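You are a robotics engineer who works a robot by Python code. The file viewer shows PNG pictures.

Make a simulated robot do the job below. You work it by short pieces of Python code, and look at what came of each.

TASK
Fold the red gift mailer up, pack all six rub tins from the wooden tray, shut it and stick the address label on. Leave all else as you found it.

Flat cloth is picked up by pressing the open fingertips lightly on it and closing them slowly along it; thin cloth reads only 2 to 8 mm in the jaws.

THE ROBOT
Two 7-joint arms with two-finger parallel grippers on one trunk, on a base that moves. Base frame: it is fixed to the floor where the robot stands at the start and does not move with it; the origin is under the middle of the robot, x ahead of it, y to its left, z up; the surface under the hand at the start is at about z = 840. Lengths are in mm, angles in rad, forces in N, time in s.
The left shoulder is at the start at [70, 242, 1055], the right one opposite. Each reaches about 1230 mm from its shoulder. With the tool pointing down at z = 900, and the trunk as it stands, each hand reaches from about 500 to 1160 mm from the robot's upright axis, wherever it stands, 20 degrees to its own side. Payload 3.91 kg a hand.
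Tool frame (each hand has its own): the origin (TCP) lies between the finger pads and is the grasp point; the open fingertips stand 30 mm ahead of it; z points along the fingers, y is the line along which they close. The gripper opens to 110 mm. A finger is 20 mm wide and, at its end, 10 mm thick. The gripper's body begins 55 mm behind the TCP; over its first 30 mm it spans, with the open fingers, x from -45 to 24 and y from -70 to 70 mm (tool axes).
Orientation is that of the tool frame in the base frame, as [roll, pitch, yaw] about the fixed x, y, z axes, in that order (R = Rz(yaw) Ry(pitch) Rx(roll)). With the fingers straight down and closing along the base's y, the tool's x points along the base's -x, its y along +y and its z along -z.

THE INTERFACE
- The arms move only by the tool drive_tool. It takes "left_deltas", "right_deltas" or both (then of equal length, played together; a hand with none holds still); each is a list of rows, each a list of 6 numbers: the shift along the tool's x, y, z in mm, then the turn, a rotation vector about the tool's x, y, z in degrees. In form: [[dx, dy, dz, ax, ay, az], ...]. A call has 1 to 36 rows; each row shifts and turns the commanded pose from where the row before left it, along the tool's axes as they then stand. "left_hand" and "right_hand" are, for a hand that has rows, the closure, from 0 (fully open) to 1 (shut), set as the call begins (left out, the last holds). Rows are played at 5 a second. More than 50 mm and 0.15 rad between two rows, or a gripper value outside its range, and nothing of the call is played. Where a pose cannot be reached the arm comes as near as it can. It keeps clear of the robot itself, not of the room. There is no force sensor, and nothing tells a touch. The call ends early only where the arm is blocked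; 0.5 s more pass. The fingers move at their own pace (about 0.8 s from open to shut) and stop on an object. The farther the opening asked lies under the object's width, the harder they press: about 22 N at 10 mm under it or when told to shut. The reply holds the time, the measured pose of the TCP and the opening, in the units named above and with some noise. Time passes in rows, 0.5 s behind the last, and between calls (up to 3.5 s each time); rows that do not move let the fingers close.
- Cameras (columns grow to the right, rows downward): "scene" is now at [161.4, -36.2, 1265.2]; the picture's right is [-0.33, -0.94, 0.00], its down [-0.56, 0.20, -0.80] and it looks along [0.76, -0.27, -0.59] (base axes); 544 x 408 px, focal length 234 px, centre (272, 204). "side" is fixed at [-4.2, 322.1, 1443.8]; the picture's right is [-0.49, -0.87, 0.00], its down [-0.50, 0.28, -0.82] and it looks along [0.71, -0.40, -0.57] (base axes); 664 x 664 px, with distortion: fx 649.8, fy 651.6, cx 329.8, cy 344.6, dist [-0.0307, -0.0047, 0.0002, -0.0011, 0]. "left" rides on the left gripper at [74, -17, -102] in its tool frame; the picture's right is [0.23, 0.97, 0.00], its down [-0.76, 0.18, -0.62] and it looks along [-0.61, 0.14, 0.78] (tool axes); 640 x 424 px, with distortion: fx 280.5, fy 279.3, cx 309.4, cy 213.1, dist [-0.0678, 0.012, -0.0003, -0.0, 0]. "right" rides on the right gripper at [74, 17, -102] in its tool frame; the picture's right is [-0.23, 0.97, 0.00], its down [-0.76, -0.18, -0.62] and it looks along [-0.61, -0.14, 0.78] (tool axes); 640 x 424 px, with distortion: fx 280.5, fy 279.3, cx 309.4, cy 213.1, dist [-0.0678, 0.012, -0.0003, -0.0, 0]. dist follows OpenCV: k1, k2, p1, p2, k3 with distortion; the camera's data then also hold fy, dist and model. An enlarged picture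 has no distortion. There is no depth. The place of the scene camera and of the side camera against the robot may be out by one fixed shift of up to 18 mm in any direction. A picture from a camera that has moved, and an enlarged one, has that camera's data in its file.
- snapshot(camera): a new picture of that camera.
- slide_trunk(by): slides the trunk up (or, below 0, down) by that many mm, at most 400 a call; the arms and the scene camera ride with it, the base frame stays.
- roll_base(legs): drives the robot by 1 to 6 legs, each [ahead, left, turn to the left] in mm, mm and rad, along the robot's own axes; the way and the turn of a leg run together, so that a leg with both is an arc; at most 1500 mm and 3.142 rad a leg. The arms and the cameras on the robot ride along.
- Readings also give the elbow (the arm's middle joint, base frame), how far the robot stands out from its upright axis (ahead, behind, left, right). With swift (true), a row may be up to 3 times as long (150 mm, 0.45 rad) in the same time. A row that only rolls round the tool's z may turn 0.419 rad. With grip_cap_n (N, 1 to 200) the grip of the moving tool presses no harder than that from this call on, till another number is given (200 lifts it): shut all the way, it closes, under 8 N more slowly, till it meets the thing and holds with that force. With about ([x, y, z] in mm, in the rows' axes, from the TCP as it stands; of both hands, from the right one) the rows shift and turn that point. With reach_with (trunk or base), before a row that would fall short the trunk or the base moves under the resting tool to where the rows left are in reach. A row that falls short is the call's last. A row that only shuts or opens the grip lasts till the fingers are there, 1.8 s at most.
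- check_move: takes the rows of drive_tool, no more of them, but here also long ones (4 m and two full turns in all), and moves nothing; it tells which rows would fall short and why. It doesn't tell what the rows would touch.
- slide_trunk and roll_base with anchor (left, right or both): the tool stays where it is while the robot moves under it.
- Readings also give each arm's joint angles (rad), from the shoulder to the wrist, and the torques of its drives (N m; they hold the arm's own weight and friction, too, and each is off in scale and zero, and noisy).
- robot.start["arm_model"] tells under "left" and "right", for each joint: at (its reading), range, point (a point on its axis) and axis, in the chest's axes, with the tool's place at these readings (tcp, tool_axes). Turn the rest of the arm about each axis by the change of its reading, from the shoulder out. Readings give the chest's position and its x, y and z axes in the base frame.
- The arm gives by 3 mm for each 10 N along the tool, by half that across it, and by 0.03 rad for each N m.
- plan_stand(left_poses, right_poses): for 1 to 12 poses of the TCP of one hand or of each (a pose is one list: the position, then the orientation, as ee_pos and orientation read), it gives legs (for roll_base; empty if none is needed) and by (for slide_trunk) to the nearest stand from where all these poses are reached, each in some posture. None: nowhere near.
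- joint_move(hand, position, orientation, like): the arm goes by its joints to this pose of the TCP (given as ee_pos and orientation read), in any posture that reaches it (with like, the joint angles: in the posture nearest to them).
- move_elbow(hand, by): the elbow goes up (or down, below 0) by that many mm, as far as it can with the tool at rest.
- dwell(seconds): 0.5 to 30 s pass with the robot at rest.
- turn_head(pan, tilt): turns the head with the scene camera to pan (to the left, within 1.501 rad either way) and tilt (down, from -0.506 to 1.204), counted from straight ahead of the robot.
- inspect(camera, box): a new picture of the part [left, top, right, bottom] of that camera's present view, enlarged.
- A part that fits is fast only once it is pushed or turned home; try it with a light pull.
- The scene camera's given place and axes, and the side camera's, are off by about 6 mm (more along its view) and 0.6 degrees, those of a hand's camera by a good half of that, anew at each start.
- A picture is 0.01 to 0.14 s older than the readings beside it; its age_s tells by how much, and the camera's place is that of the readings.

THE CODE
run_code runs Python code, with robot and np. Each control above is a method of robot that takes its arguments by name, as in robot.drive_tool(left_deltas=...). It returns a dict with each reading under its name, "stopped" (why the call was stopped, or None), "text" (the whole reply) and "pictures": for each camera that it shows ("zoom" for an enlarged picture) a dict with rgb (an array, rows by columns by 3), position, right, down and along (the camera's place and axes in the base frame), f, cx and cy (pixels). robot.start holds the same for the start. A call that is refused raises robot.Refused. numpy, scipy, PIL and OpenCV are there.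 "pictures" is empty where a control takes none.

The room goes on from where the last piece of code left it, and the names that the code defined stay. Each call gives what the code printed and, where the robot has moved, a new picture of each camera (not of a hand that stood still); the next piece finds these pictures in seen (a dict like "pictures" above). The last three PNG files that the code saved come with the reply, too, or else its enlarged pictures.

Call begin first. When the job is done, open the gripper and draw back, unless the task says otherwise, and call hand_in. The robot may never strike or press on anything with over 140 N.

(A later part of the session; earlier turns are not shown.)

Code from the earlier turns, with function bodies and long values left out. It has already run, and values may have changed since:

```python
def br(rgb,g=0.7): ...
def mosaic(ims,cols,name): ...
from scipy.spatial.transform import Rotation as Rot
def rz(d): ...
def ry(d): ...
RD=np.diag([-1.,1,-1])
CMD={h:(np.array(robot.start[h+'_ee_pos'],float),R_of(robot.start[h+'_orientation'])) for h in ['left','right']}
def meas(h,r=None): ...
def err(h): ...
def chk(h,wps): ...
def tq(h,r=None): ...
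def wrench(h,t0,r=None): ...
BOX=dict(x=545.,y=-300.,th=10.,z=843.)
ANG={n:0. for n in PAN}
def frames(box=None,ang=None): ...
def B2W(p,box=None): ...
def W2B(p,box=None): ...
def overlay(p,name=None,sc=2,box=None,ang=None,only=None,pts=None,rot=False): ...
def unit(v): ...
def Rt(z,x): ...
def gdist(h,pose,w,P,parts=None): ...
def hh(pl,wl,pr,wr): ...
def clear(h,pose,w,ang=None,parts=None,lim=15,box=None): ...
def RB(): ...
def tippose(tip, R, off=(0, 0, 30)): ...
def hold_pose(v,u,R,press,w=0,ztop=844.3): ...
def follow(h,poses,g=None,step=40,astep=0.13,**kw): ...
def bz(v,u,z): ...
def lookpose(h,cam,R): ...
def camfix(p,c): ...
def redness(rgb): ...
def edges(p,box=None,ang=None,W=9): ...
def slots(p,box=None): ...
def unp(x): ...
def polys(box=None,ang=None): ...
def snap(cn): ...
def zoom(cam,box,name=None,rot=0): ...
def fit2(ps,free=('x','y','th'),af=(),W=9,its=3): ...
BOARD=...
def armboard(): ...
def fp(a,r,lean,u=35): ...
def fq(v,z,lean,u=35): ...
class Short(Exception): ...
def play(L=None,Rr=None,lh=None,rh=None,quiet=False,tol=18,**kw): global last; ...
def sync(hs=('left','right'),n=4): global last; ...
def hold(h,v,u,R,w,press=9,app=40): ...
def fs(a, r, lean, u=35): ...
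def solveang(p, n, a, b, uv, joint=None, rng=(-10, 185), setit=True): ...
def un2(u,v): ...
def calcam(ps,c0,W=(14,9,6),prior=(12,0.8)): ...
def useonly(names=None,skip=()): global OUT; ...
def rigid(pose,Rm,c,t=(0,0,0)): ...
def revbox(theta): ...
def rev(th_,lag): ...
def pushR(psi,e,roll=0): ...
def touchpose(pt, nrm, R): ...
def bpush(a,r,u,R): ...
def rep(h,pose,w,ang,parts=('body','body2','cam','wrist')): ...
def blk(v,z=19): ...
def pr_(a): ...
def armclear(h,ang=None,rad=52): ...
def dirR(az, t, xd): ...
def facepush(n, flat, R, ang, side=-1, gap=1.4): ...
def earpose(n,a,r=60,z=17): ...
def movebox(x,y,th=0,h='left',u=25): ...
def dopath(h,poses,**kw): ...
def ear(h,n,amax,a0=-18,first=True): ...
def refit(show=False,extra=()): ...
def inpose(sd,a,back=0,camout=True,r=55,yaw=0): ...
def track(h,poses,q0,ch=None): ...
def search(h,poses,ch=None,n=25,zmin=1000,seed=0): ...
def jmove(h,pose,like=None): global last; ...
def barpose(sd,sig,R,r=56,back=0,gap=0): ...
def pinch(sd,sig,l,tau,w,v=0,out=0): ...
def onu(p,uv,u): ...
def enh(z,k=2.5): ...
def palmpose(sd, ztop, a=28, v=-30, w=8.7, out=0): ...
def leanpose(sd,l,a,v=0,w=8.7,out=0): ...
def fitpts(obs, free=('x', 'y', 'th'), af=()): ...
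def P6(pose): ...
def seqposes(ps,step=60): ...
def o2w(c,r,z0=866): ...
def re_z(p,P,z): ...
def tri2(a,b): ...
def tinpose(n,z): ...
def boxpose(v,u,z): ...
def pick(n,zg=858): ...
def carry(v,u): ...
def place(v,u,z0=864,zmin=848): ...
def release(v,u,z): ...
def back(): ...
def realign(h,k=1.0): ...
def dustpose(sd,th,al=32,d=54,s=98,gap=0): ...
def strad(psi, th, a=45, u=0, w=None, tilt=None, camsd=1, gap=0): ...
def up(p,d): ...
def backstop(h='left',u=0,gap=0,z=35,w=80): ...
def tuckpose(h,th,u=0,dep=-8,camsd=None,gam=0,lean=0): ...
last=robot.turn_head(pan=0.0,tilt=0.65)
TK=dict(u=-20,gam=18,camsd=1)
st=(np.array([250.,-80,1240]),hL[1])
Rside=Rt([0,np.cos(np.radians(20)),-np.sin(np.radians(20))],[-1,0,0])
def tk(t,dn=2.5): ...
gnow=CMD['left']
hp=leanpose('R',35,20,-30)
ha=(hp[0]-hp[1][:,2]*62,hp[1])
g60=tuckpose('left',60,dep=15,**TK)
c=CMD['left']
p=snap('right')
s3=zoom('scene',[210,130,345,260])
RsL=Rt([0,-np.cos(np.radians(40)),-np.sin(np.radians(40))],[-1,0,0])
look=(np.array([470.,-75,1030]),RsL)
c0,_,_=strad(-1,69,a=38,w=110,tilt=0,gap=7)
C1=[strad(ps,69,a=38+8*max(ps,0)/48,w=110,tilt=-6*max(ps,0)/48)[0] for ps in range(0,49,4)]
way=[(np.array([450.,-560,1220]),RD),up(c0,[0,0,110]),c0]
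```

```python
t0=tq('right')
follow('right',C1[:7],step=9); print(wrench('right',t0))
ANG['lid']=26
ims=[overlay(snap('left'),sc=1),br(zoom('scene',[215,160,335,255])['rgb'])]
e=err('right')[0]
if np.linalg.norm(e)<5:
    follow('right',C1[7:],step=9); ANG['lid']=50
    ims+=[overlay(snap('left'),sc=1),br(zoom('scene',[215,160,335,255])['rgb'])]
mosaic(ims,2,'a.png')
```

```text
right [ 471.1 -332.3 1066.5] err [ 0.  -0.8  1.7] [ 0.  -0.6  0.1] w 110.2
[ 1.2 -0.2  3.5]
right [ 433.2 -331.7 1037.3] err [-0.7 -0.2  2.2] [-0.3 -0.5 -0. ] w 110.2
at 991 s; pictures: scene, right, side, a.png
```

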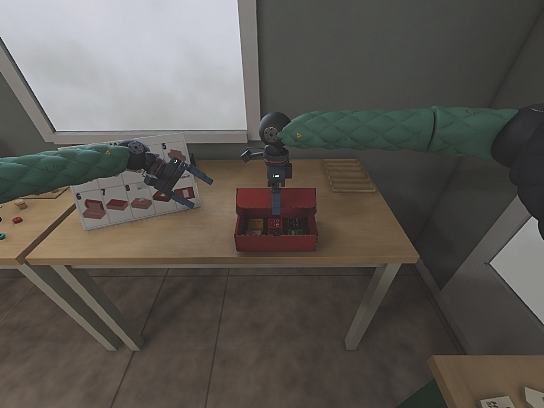

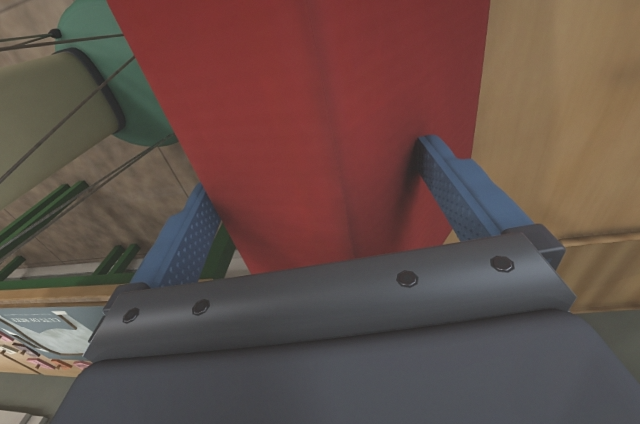

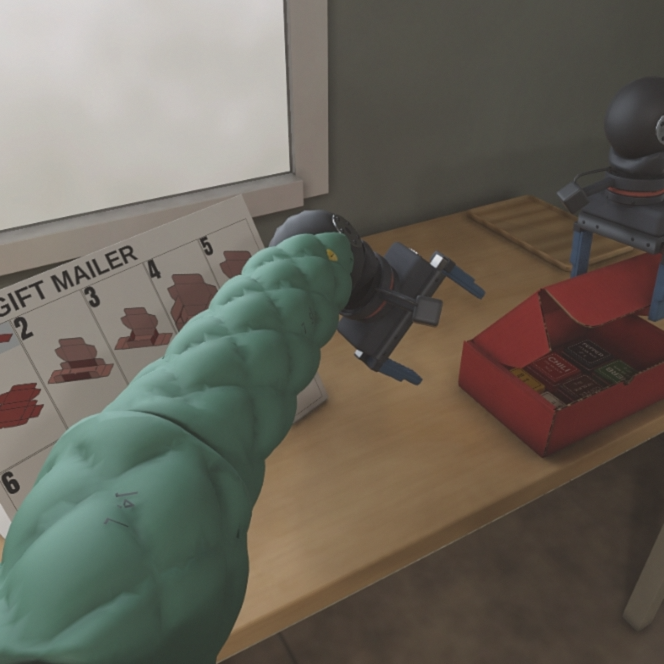

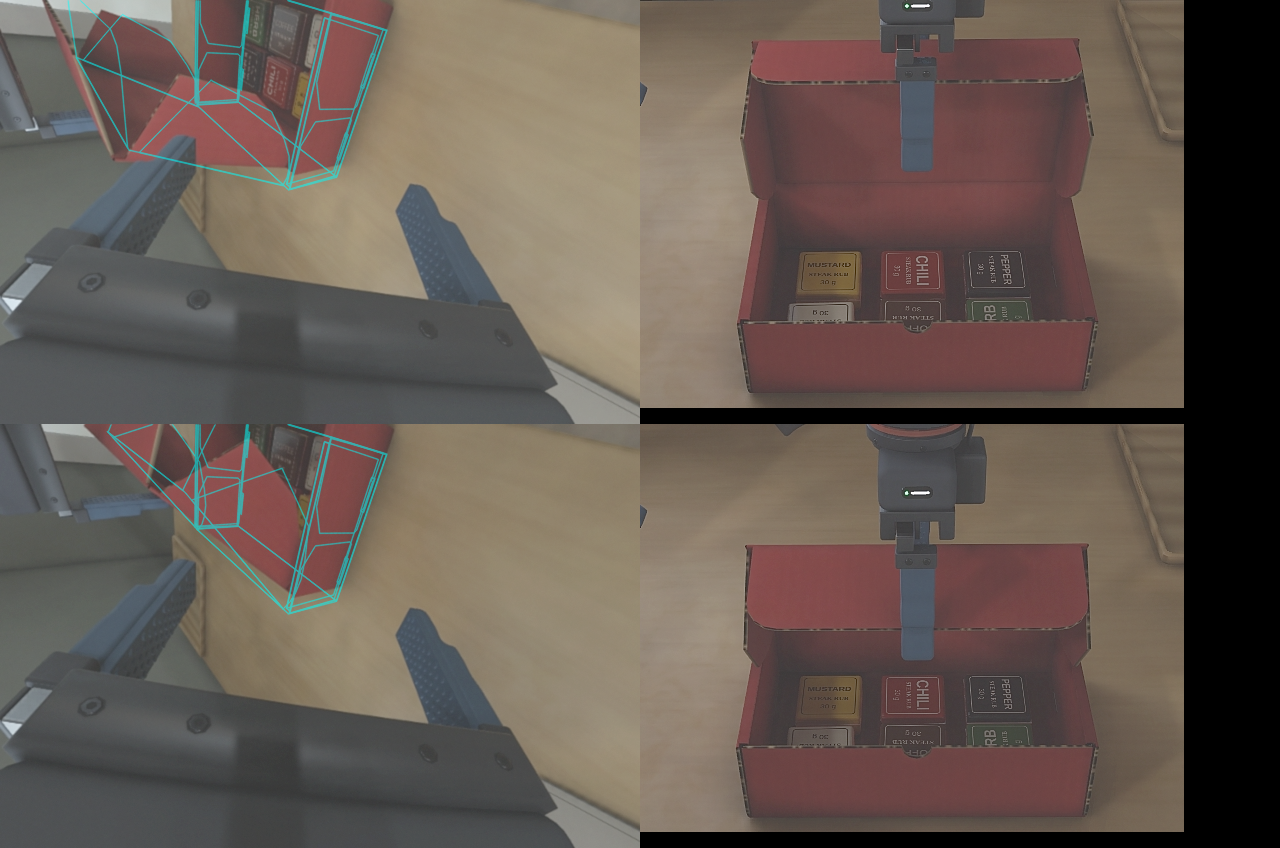

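```python
follow('left',[(np.array([370.,-75,1010]),RsL)])
pl=snap('left'); sd=zoom('side',[430,240,664,474]); s3=zoom('scene',[215,160,335,255])
BOX.update(x=467,y=-331); ANG['lid']=43
overlay(pl,'a.png'); overlay(sd,'b.png',sc=1.5); overlay(s3,'c.png')
```

```text
left [ 370.   -74.4 1009.6] err [ 0.   0.6 -0.4] [-0.1 -0.1 -0. ] w 109.9
at 993 s; pictures: scene, left, side, a.png, b.png, c.png
```

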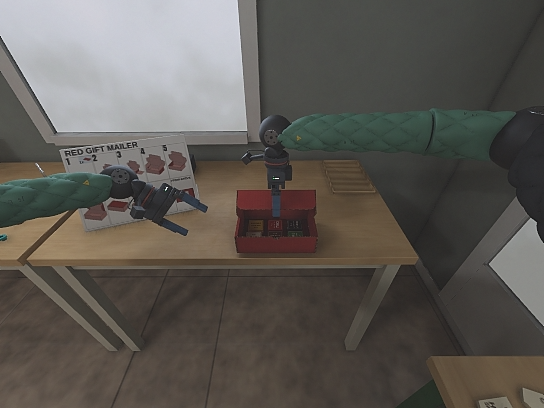

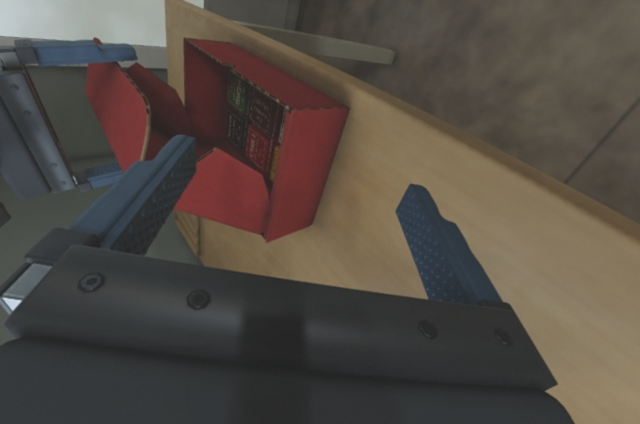

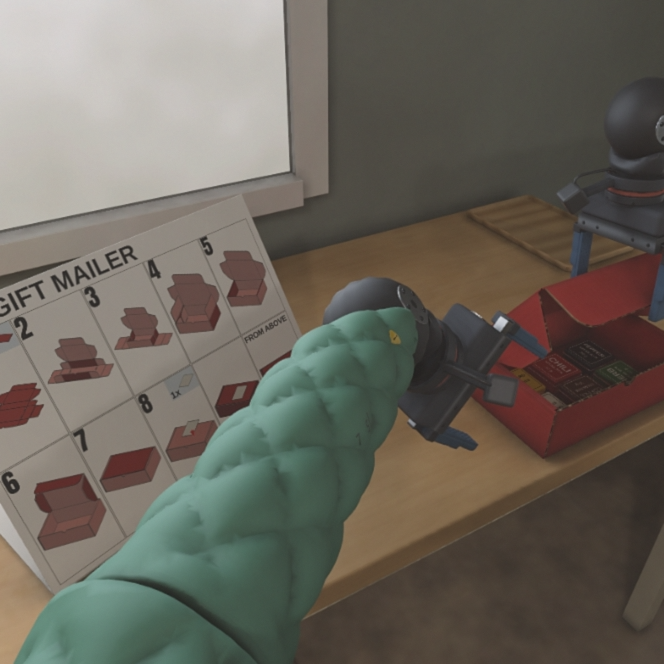

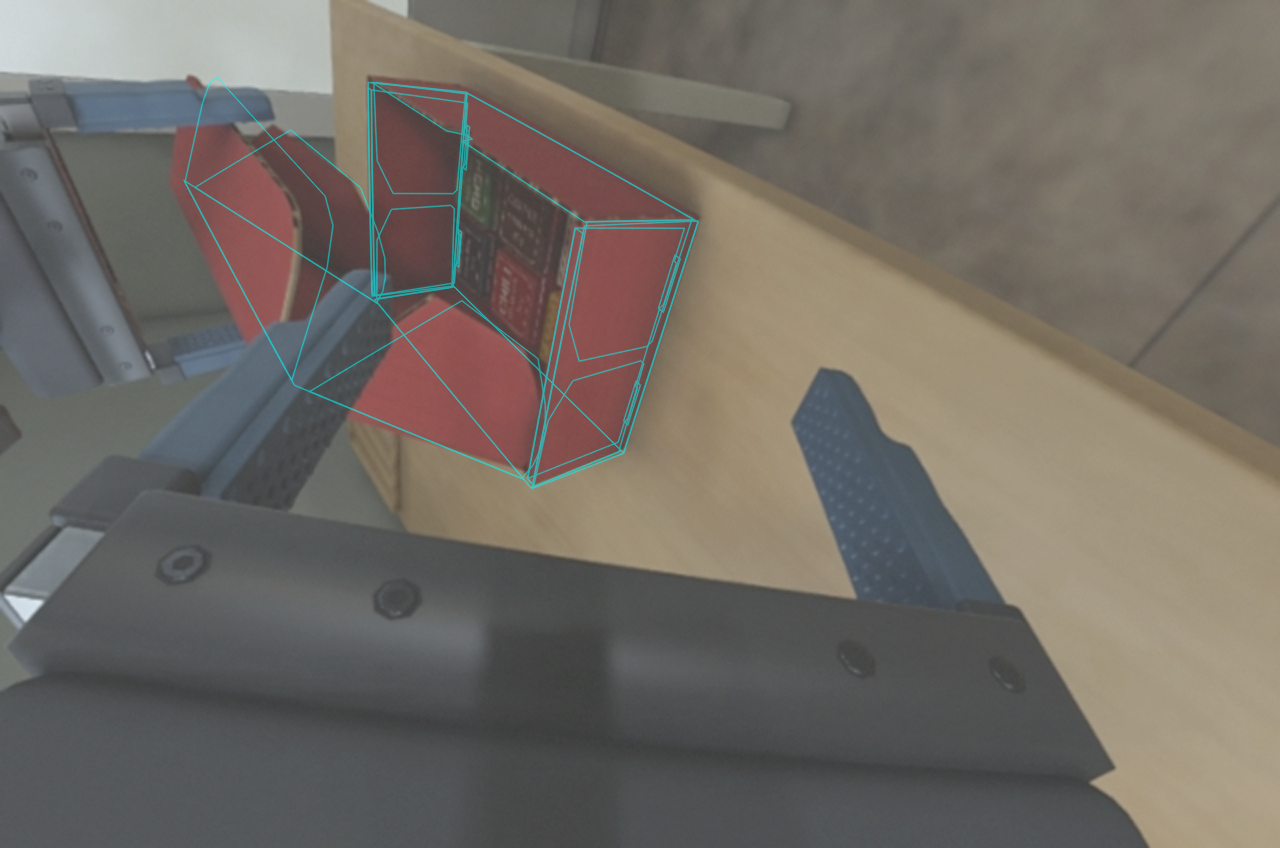

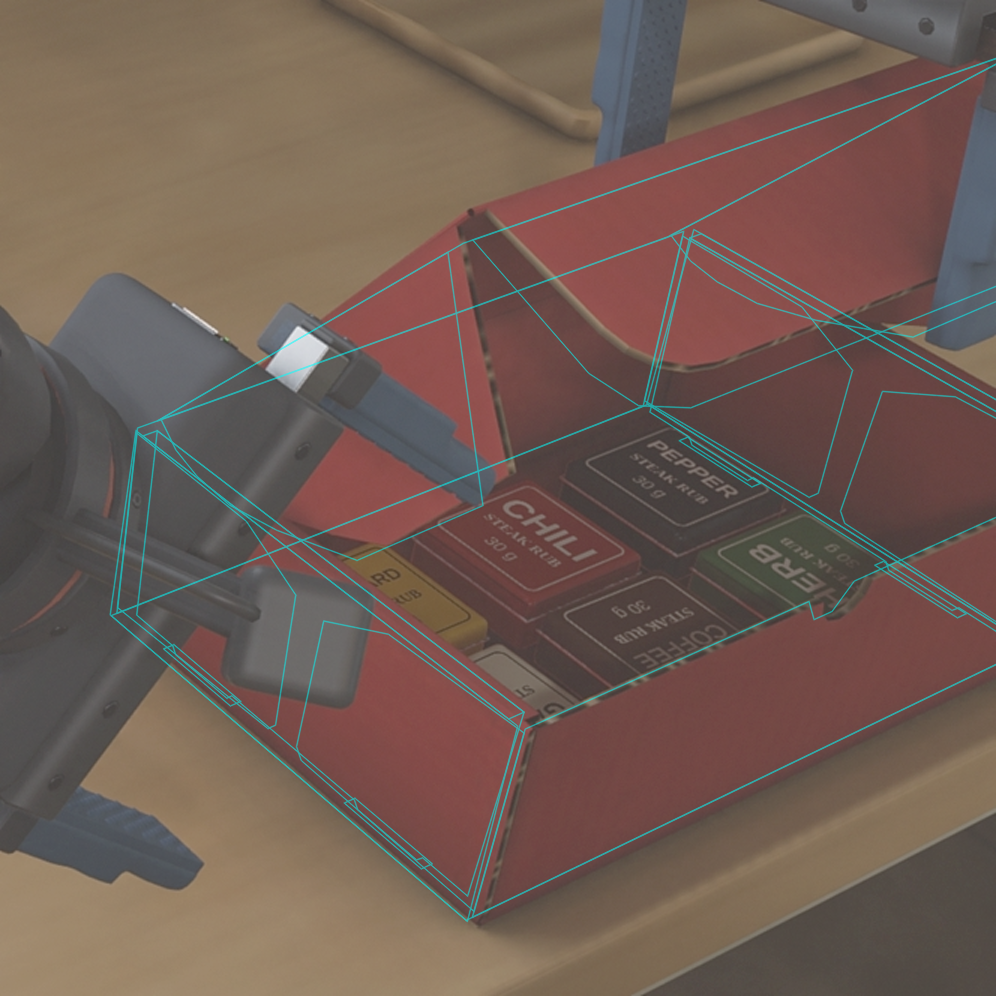

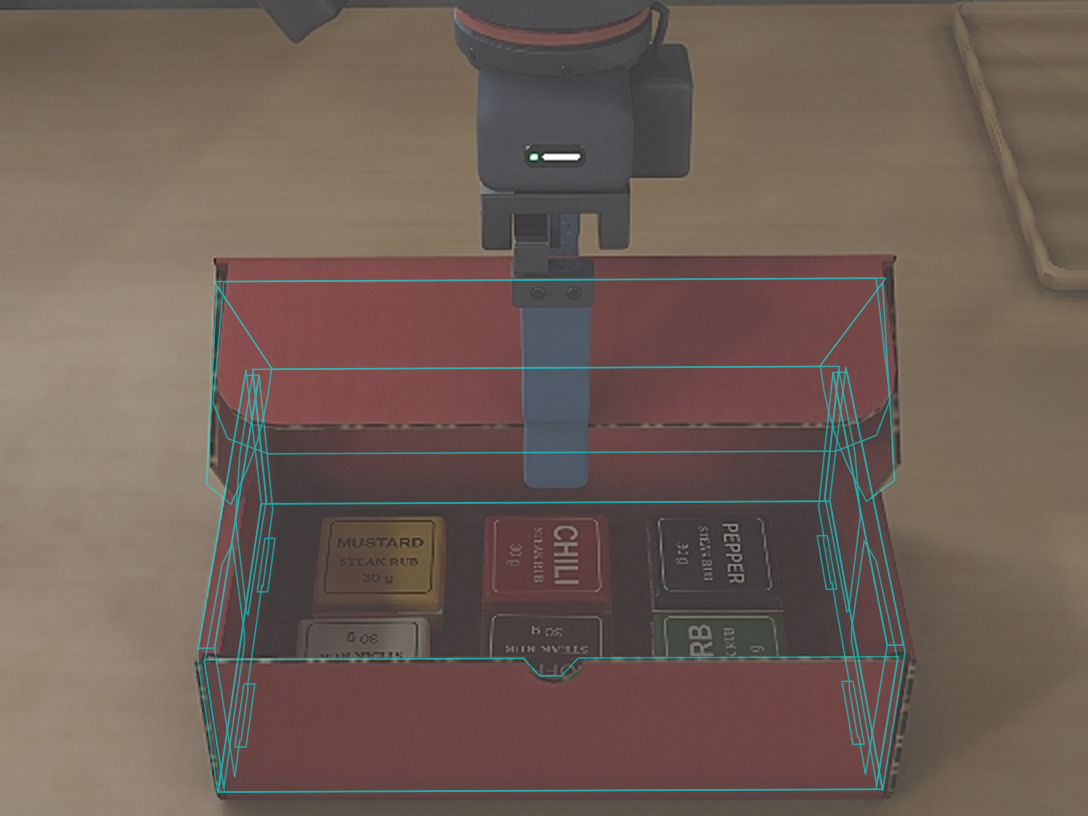

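```python
A=lambda x,y,s: np.array([x,y])/s
fitpts([(sd,A(468,211,1.5),'lid',(327.2,120.5,-1)),(sd,A(478,922,1.5),'base',(-85.3,131.5,-1.35)),(sd,A(528,724,1.5),'base',(-85.3,131,78)),
        (s3,A(215,260,2),'lid',(327.2,120.5,-1)),(s3,A(896,257,2),'lid',(327.2,-120.5,-1)),(s3,A(197,655,2),'base',(-85.3,132,78)),(s3,A(914,657,2),'base',(-85.3,-132,78)),
        (pl,A(698,216,2),'base',(-85.3,132,-1)),(pl,A(534,484,2),'base',(86,131,78)),(pl,A(370,78,2),'base',(-85.3,-131,79))],af=('lid',))
Rn,t=frames()['lid']; c=meas('right'); tipb=c[0]+c[1]@np.array([0,55,30.]); q_=Rn.T@(tipb-t); print('back tip in lid frame',np.round(q_,1),'a',327.2-q_[0])
def backstop(u=0,gap=0,z=38,lean=14):
    R=RB()@ry(lean)@rz(180)@RD
    return tippose(B2W([84.8+1.35+1.3+9.5+gap,u,z]),R)
bs=backstop()
for ps,th in [(50,69),(50,104),(70,104)]:
    pz,w_,an=strad(ps,th); print(ps,th,round(w_),hh(bs,70,pz,w_),clear('left',bs,70,an,lim=20),clear('right',pz,w_,an,lim=20))
wayL=[(np.array([450.,-60,1120]),RD),(np.array([560.,-110,1080]),rz(90)@RD),(np.array([640.,-200,1040]),rz(150)@RD),up(bs,[50,0,90]),backstop(gap=12)]
for w_ in wayL: print(gdist('left',w_,70,BOARD),hh(w_,70,strad(50,69,w=110)[0],110),clear('left',w_,70,{'lid':52},lim=30))
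chk('left',wayL+[bs])
```

```text
{'x': 464.8, 'y': -334.3, 'th': -0.2, 'z': 841.8} {'lid': 40.2} [-5.   2.5 -0.9  2.1  1.2  1.1  3.2 -0.1  0.6  0.4  2.3  1.6  1.6 -0.1
 -0.   0.3 -2.5 -0.1 -2.6 -0.4]
back tip in lid frame [268.8   2.6   1.3] a 58.442657182495736
50 69 76 (57.2, 'wrist') {'B': (1.0, 'f+'), 'lid': (8.5, 'g-')} {'lid': (1.5, 'f+'), 'tuck': (3.1, 'f-')}
50 104 58 (72.4, 'body') {'B': (1.0, 'f+'), 'lid': (8.5, 'g-')} {'lid': (1.5, 'f+'), 'tuck': (3.6, 'f-')}
70 104 58 (91.0, 'body') {'B': (1.0, 'f+'), 'lid': (8.5, 'g-')} {'F': (8.0, 'f-'), 'lid': (1.5, 'f+'), 'tuck': (3.6, 'f-')}
(250.2, 'f+') (94.2, 'body') {}
(146.5, 'body') (77.0, 'cam') {}
(159.8, 'body') (92.0, 'body2') {}
(273.1, 'body') (104.2, 'body') {}
(259.2, 'body') (78.9, 'body2') {'B': (13.0, 'f+'), 'lid': (20.2, 'g-')}
left every row is in reach
at 993 s; pictures: scene, side
```

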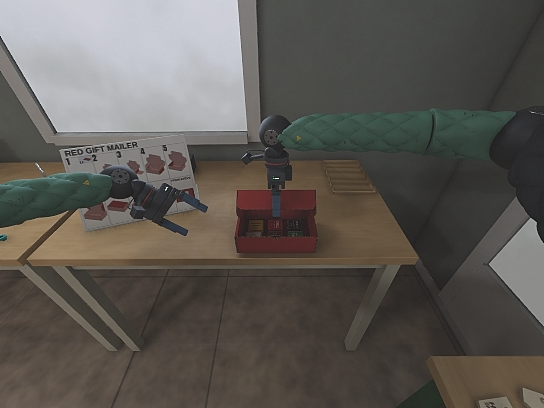

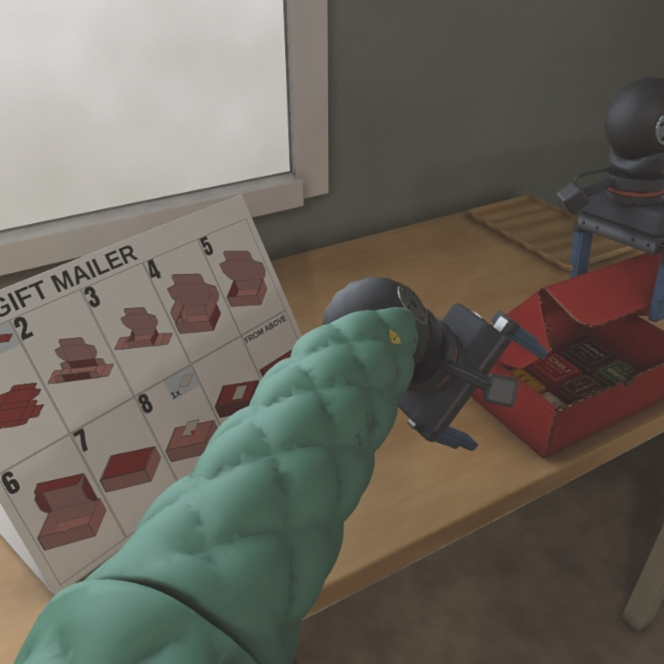

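```python
BOX['y']=-333.0
def strad2(psi,th,a=56,b=45,wopen=None,u=0):
    an={'lid':psi+90-ANG['B'],'tuck':th}; T=frames(None,an)
    Rn,t=T['lid']; P=Rn@np.array([327.2-a,u,-0.3])+t
    Rk,tk_=T['tuck']; Q=Rk@np.array([327.2+b,u,-0.3])+tk_
    c=unit(P-Q); w=np.linalg.norm(P-Q); x=RB()@np.array([0,1.,0]); R=np.stack([x,c,np.cross(x,c)],1)
    return tippose(P-c*(wopen or w)/2,R),w,an
print(np.round(CMD['right'][1],2),np.round(strad2(38,69,58,45,110)[0][1],2),np.round(strad2(38,69,58,45,110)[0][0]),np.round(CMD['right'][0]))
C=[strad(ps,69,a=58,w=110,tilt=-6-(ps-38)*0.25)[0] for ps in (41,44,47,50)]
print(np.round(strad2(50,69,58,45,110)[0][0]-C[-1][0],1),np.degrees(Rot.from_matrix(strad2(50,69,58,45,110)[0][1]@C[-1][1].T).as_rotvec()))
follow('right',C,step=7); ANG['lid']=52
pl=snap('left'); im=overlay(pl,sc=1)
follow('left',wayL[:3],g=1-70/110); print(armboard(),last['left_elbow'])
realign('left',0.6)
follow('left',wayL[3:],step=25); print(last['left_elbow'],armclear('left'))
pl=snap('left'); mosaic([im,overlay(pl,sc=1),overlay(zoom('scene',[215,160,335,255]),sc=1)],2,'a.png')
```

```text
[[-0.    0.99 -0.1 ]
 [ 1.    0.    0.  ]
 [ 0.   -0.1  -0.99]] [[ 0.    0.92 -0.38]
 [ 1.   -0.    0.  ]
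 [ 0.   -0.38 -0.92]] [ 447. -333. 1052.] [ 434. -332. 1035.]
[ 0.3 -0.   0.4] [ 4.87577496e-03  1.41120586e+00 -1.36640420e-14]
right [ 420.5 -334.7 1029.7] err [-0.6 -1.9  2.8] [ 0.2 -0.7  0.2] w 110.1
left [ 640.3 -201.5 1040. ] err [ 0.3 -1.5  0. ] [ 0.   0.2 -0. ] w 69.8
(215, array([ 263.4,  125.6, 1343.3])) [263.4, 125.6, 1343.3]
left realign [ 0.3 -1.5  0. ] [ 0.   0.2 -0. ]
left [ 580.6 -333.2  908.8] err [-0.4  1.5 -0.1] [-0.   0.  -0.1] w 69.8
[299.6, 21.5, 1271.8] 105
at 1004 s; pictures: scene, right, left, side, a.png
```

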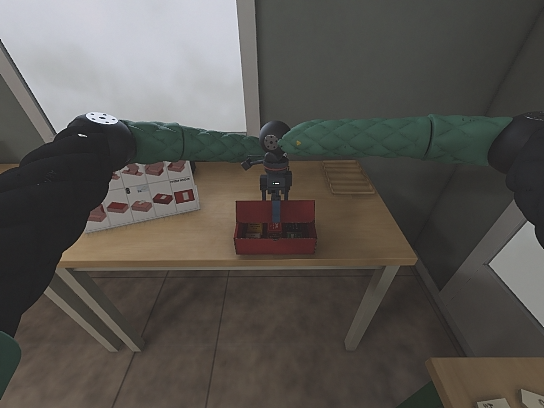

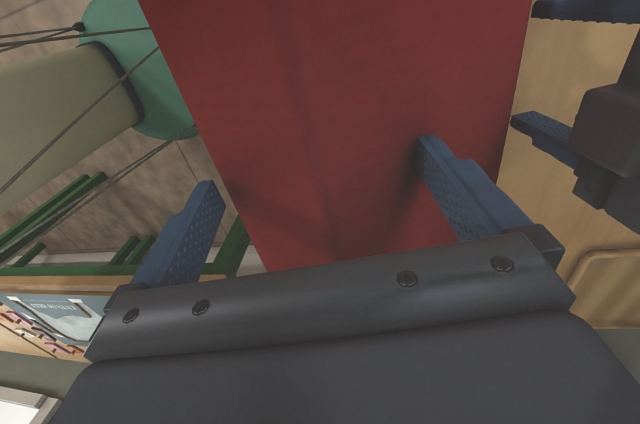

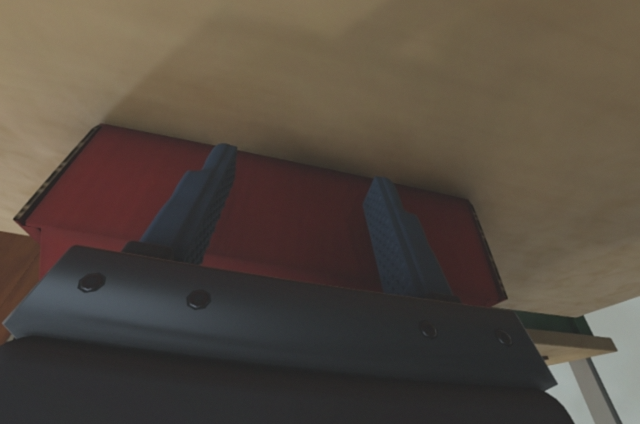

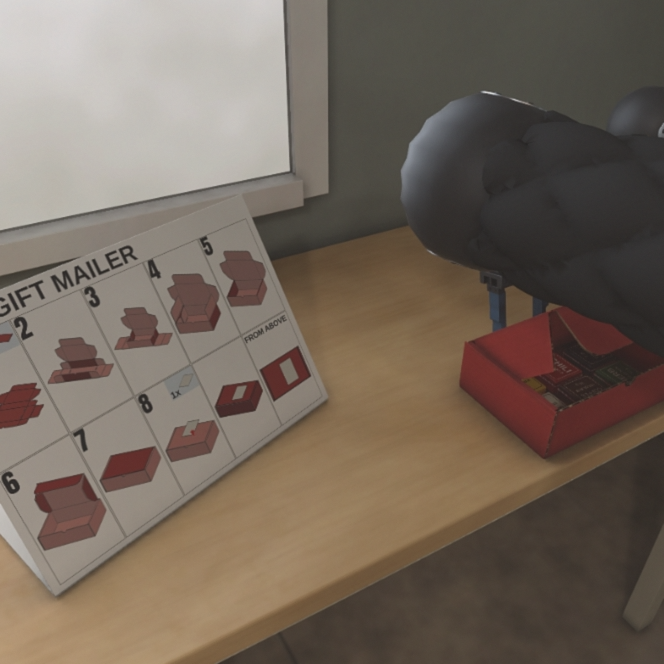

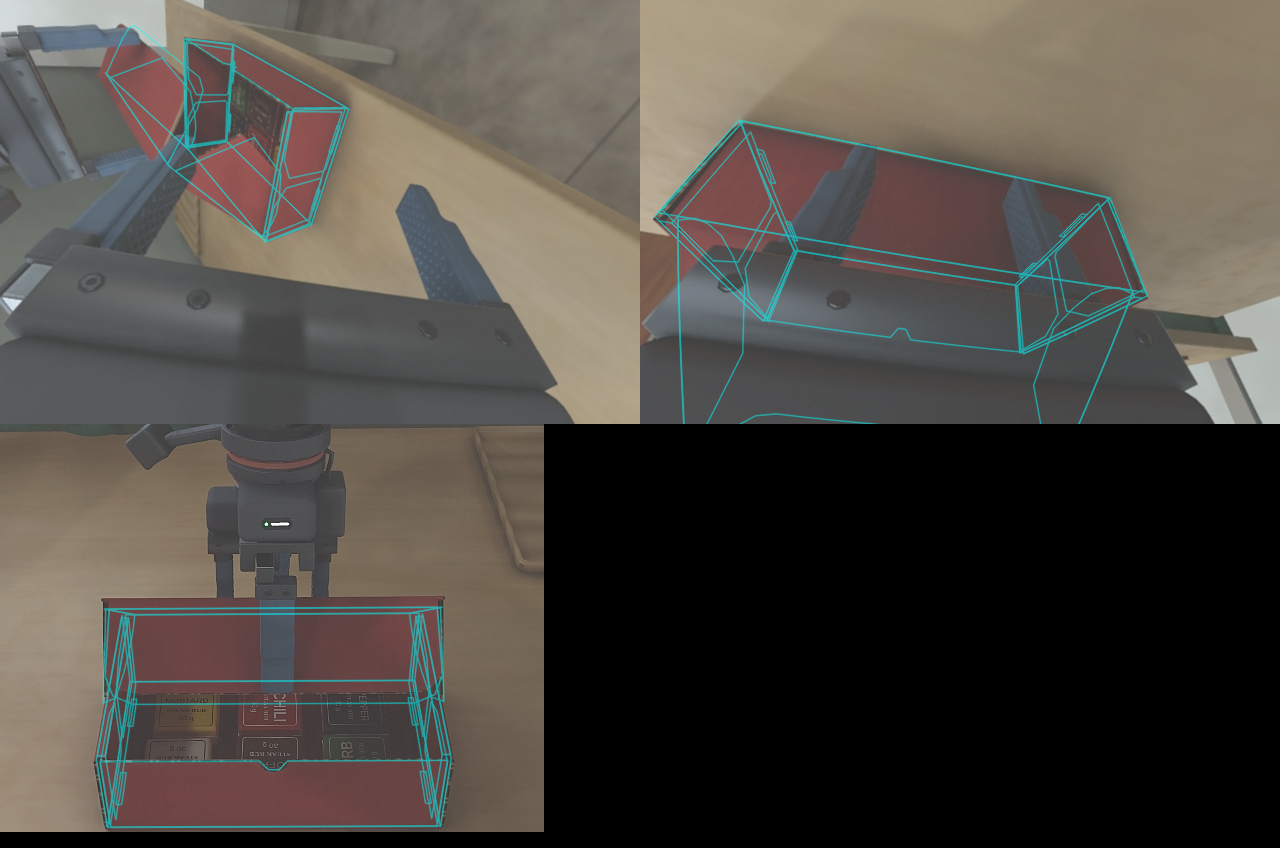

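```python
follow('left',[backstop(gap=-0.5)],step=4)
CMD['right']=(CMD['right'][0]+[-0.3,-1,1.8],CMD['right'][1])
s3=zoom('scene',[215,160,335,255])
fitpts([(s3,(102,175.5),'lid',(327.2,120.5,-1)),(s3,(444,173),'lid',(327.2,-120.5,-1)),(s3,(200,269.5),'tuck',(397.8,45,0))],free=(),af=('lid','tuck'))
T=frames(); c=meas('right')
for n,q_ in [('tuck tip',T['tuck'][0]@np.array([397.8,0,-1.35])+T['tuck'][1]),('crease',T['lid'][0]@np.array([327.2,0,-1.35])+T['lid'][1])]:
    print(n,'in tool',np.round(c[1].T@(q_-c[0]),1))
Rn,t=T['lid']; tipb=c[0]+c[1]@np.array([0,55,30.]); q_=Rn.T@(tipb-t); print('back tip in lid frame',np.round(q_,1),'a',327.2-q_[0])
overlay(s3,'a.png'); overlay(snap('right'),'b.png',sc=1.5)
```

```text
left [ 569.  -331.5  908.8] err [ 0.5  1.9 -0.1] [-0.   0.  -0.1] w 69.8
{'x': 464.8, 'y': -333.0, 'th': -0.2, 'z': 841.8} {'lid': 50.1, 'tuck': 65.9} [ 1.3  0.2 -0.9  0.9  7.3 -1. ]
tuck tip in tool [  2.2 -51.7  37.1]
crease in tool [ 2.   9.1 -1.3]
back tip in lid frame [ 2.717e+02 -1.900e+00 -2.000e-01] a 55.51728511382379
at 1005 s; pictures: scene, left, side, a.png, b.png
```

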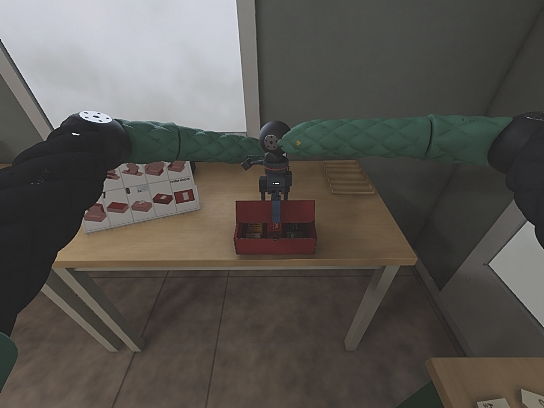

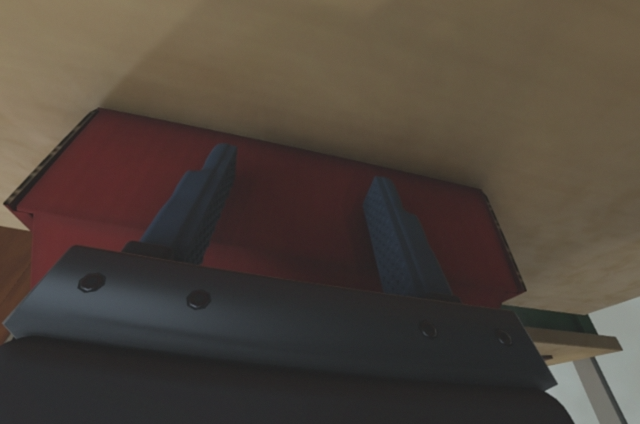

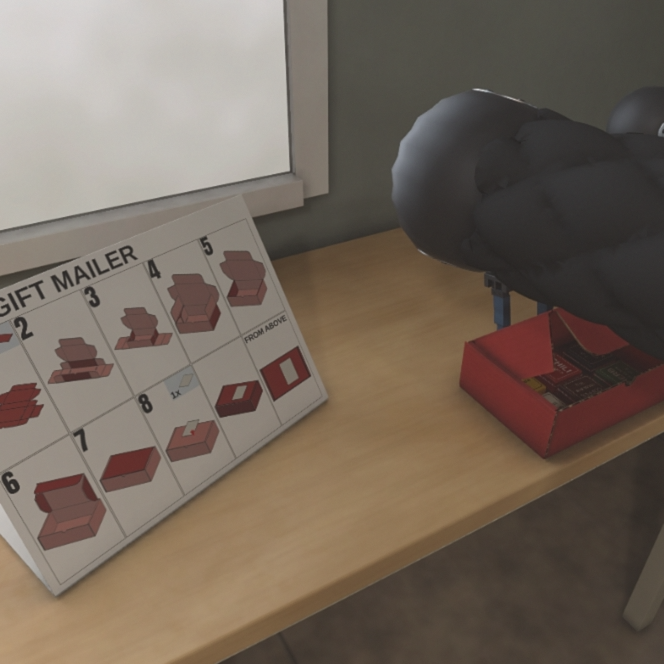

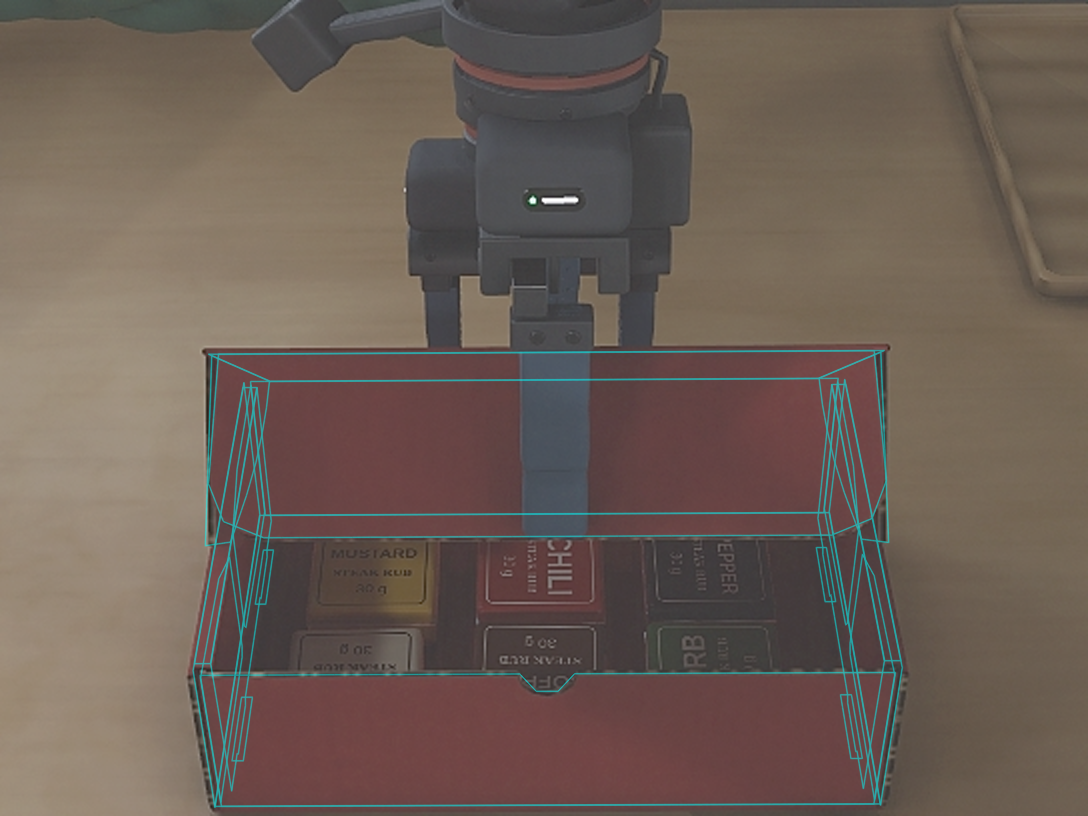

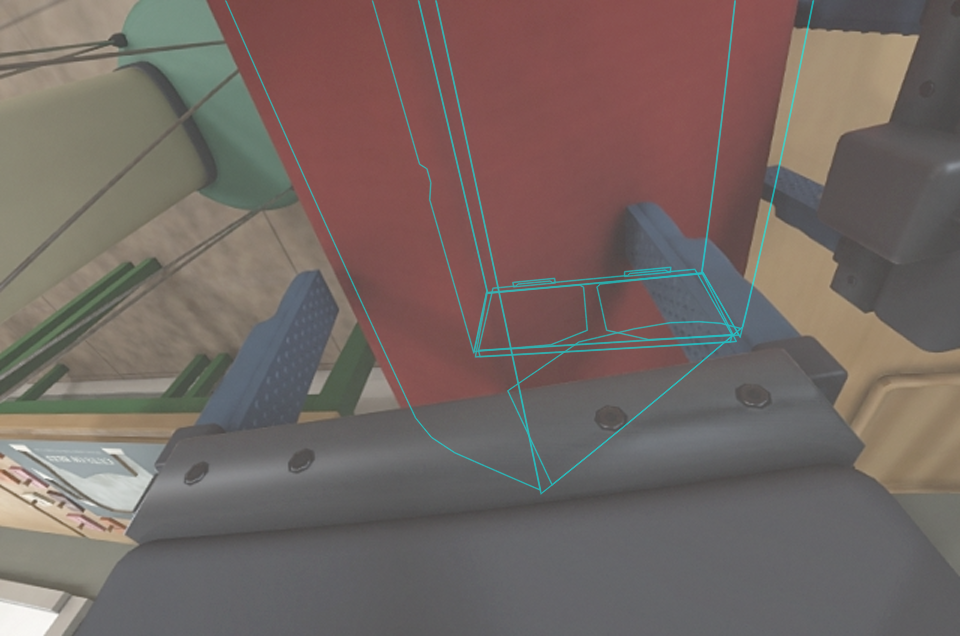

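```python
pl=snap('left'); pr=snap('right')
fitpts([(pl,(97,108),'base',(85.3,-132,-1)),(pl,(482.5,189),'base',(85.3,132,-1)),(pl,(3,206),'base',(85.3,-132,78)),(pl,(526,291),'base',(85.3,132,78))])
overlay(pl,'a.png'); overlay(pr,'b.png',sc=1.5)
print(W2B(meas('left')[0]+meas('left')[1][:,2]*30))
```

```text
{'x': 633.0, 'y': -331.6, 'th': -179.7, 'z': 841.8} {} [-0.3 -0.9 -0.8 -1.4  1.9 -0.9 -1.2 -1.6]
[71.25890835 -0.50867965 37.94588536]
at 1005 s; pictures: a.png, b.png
```

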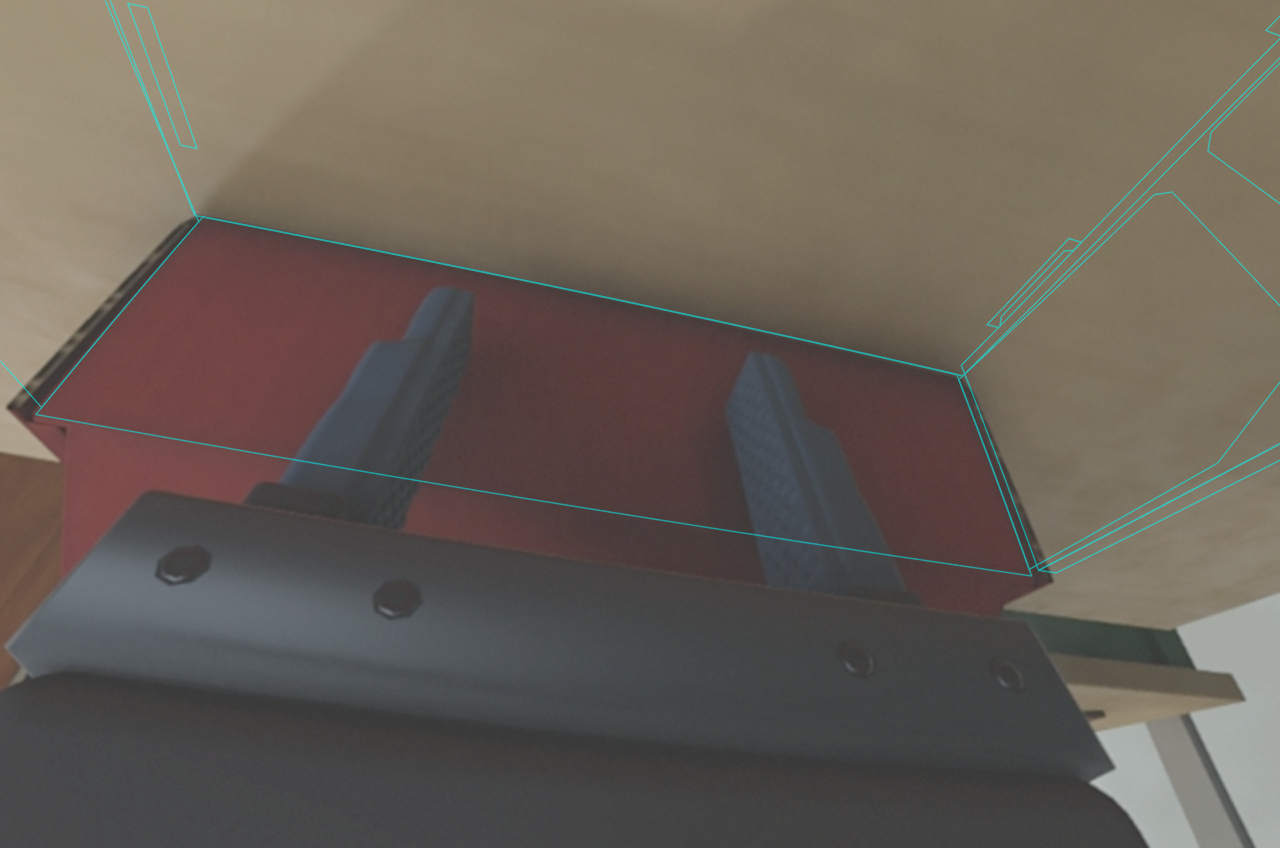

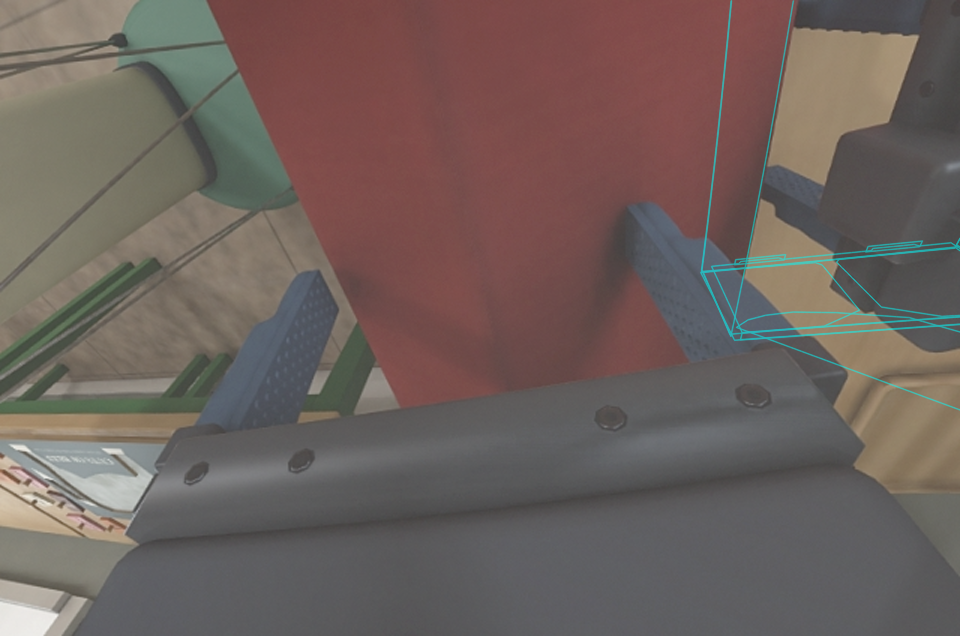

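```python
BOX.update(x=462.4,y=-331.8,th=0.2); ANG['B']=89.5
fitpts([(s3,(102,175.5),'lid',(327.2,120.5,-1)),(s3,(444,173),'lid',(327.2,-120.5,-1)),(s3,(200,269.5),'tuck',(397.8,40,0))],free=(),af=('lid','tuck'))
follow('left',[backstop(gap=-0.8)],step=2)
T=frames(); c=meas('right'); Rn,t=T['lid']; tipb=c[0]+c[1]@np.array([0,55,30.]); q_=Rn.T@(tipb-t); print('back tip in lid frame',np.round(q_,1),'a',327.2-q_[0])
psi0=ANG['lid']-0.5; th0=ANG['tuck']
pz,w0,_=strad2(psi0,th0,55,44,110); print(psi0,th0,w0,np.round(pz[0]-CMD['right'][0],1),np.degrees(Rot.from_matrix(pz[1]@CMD['right'][1].T).as_rotvec()))
for w_ in (110,104,98,92,86):
    play(Rr=[strad2(psi0,th0,55,44,w_)[0]],rh=1-w_/110)
overlay(snap('right'),'a.png',sc=1.5)
```

```text
{'x': 462.4, 'y': -331.8, 'th': 0.2, 'z': 841.8} {'lid': 47.7, 'tuck': 64.9} [-1.   1.2 -1.6  0.4 13.5 -1.5]
left [ 566.3 -329.2  909.6] err [0.5 2.2 0.7] [ 0.1 -0.  -0.1] w 69.8
back tip in lid frame [268.4  -3.2  -1.5] a 58.78905591328697
47.19040550996984 64.91351191795142 84.06274116644028 [0.3 1.9 7.9] [-9.53791391e-05  5.35377011e+00  3.97668918e-01]
right [ 421.2 -332.9 1037.6] err [ 0.1 -1.   1. ] [ 0.1 -0.2  0.2] w 110.0
right [ 425.  -333.3 1037.2] err [ 1.  -1.4  1.4] [ 0.2 -0.2  0.3] w 103.9
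right [ 426.4 -332.  1036.4] err [-0.5 -0.1  1.3] [ 0.2 -0.4  0.2] w 98.4
right [ 427.9 -331.4 1034.6] err [-1.9  0.5  0.2] [ 0.2 -0.4  0.2] w 92.4
STOPPED None [('right', (array([-4.3,  0.7,  0.8]), array([ 0.2, -0.5,  0.2])))]
t: 1010.0
left_ee_pos: [565.2, -329.1, 909.3]
left_orientation: [-3.139, 0.244, 0.003]
left_width: 69.8
left_joint angles: [1.621, 0.286, -1.983, 1.29, -1.21, 1.344, 0.906]
left_joint torques: [58.38, 1.16, 18.5, -5.58, 0.13, 0.31, 0.04]
left_elbow: [298.8, 33.9, 1275.2]
right_ee_pos: [428.4, -331.2, 1034.4]
right_orientation: [-2.9, -0.003, 1.577]
right_width: 86.3
right_joint angles: [1.595, 0.487, -1.669, 1.738, -1.344, 1.553, -0.337]
right_joint torques: [49.76, 1.59, 17.92, 3.14, 0.12, 0.04, 0.0]
right_elbow: [270.5, -790.7, 1273.7]
right hand out of reach, approached as far as the arm can: row 1 (row 1: the arm would meet the other arm; short by 3.0 mm and 0.0 rad)
right joints allow a turn about the tool's z of: [0.0, -2.618]
Traceback (most recent call last):
  File "code152", line 9, in <module>
    play(Rr=[strad2(psi0,th0,55,44,w_)[0]],rh=1-w_/110)
    ~~~~^^^^^^^^^^^^^^^^^^^^^^^^^^^^^^^^^^^^^^^^^^^^^^^
  File "code30", line 23, in play
    raise Short()
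Short
at 1010 s; pictures: scene, right, side
```

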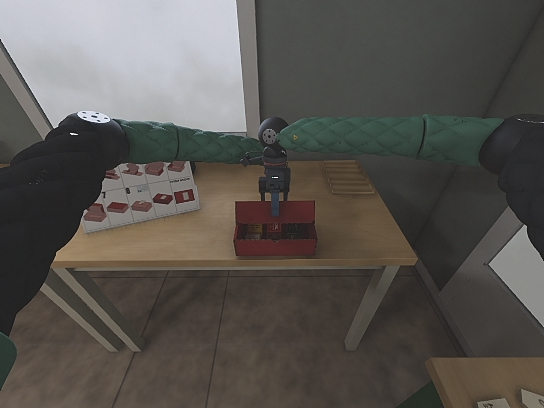

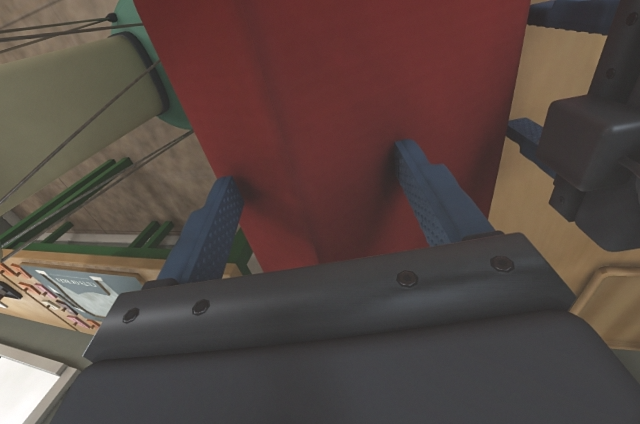

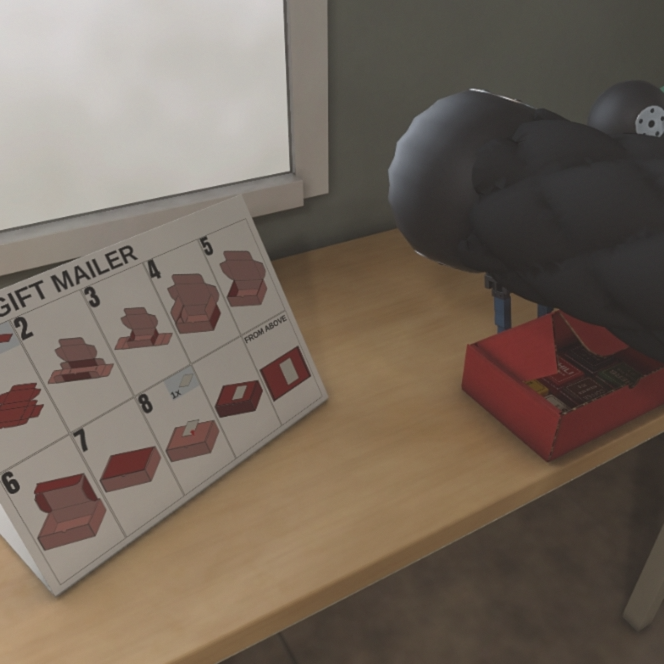

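```python
follow('left',[backstop(gap=-0.8,lean=24)],step=4,astep=0.06)
pl=snap('left'); s3=zoom('scene',[215,165,335,260])
overlay(pl,'a.png'); overlay(s3,'b.png')
```

```text
left [ 569.6 -331.8  907.3] err [-1.2 -0.4  0.1] [-0.2 -0.1 -0.1] w 69.8
at 1011 s; pictures: scene, left, side, a.png, b.png
```

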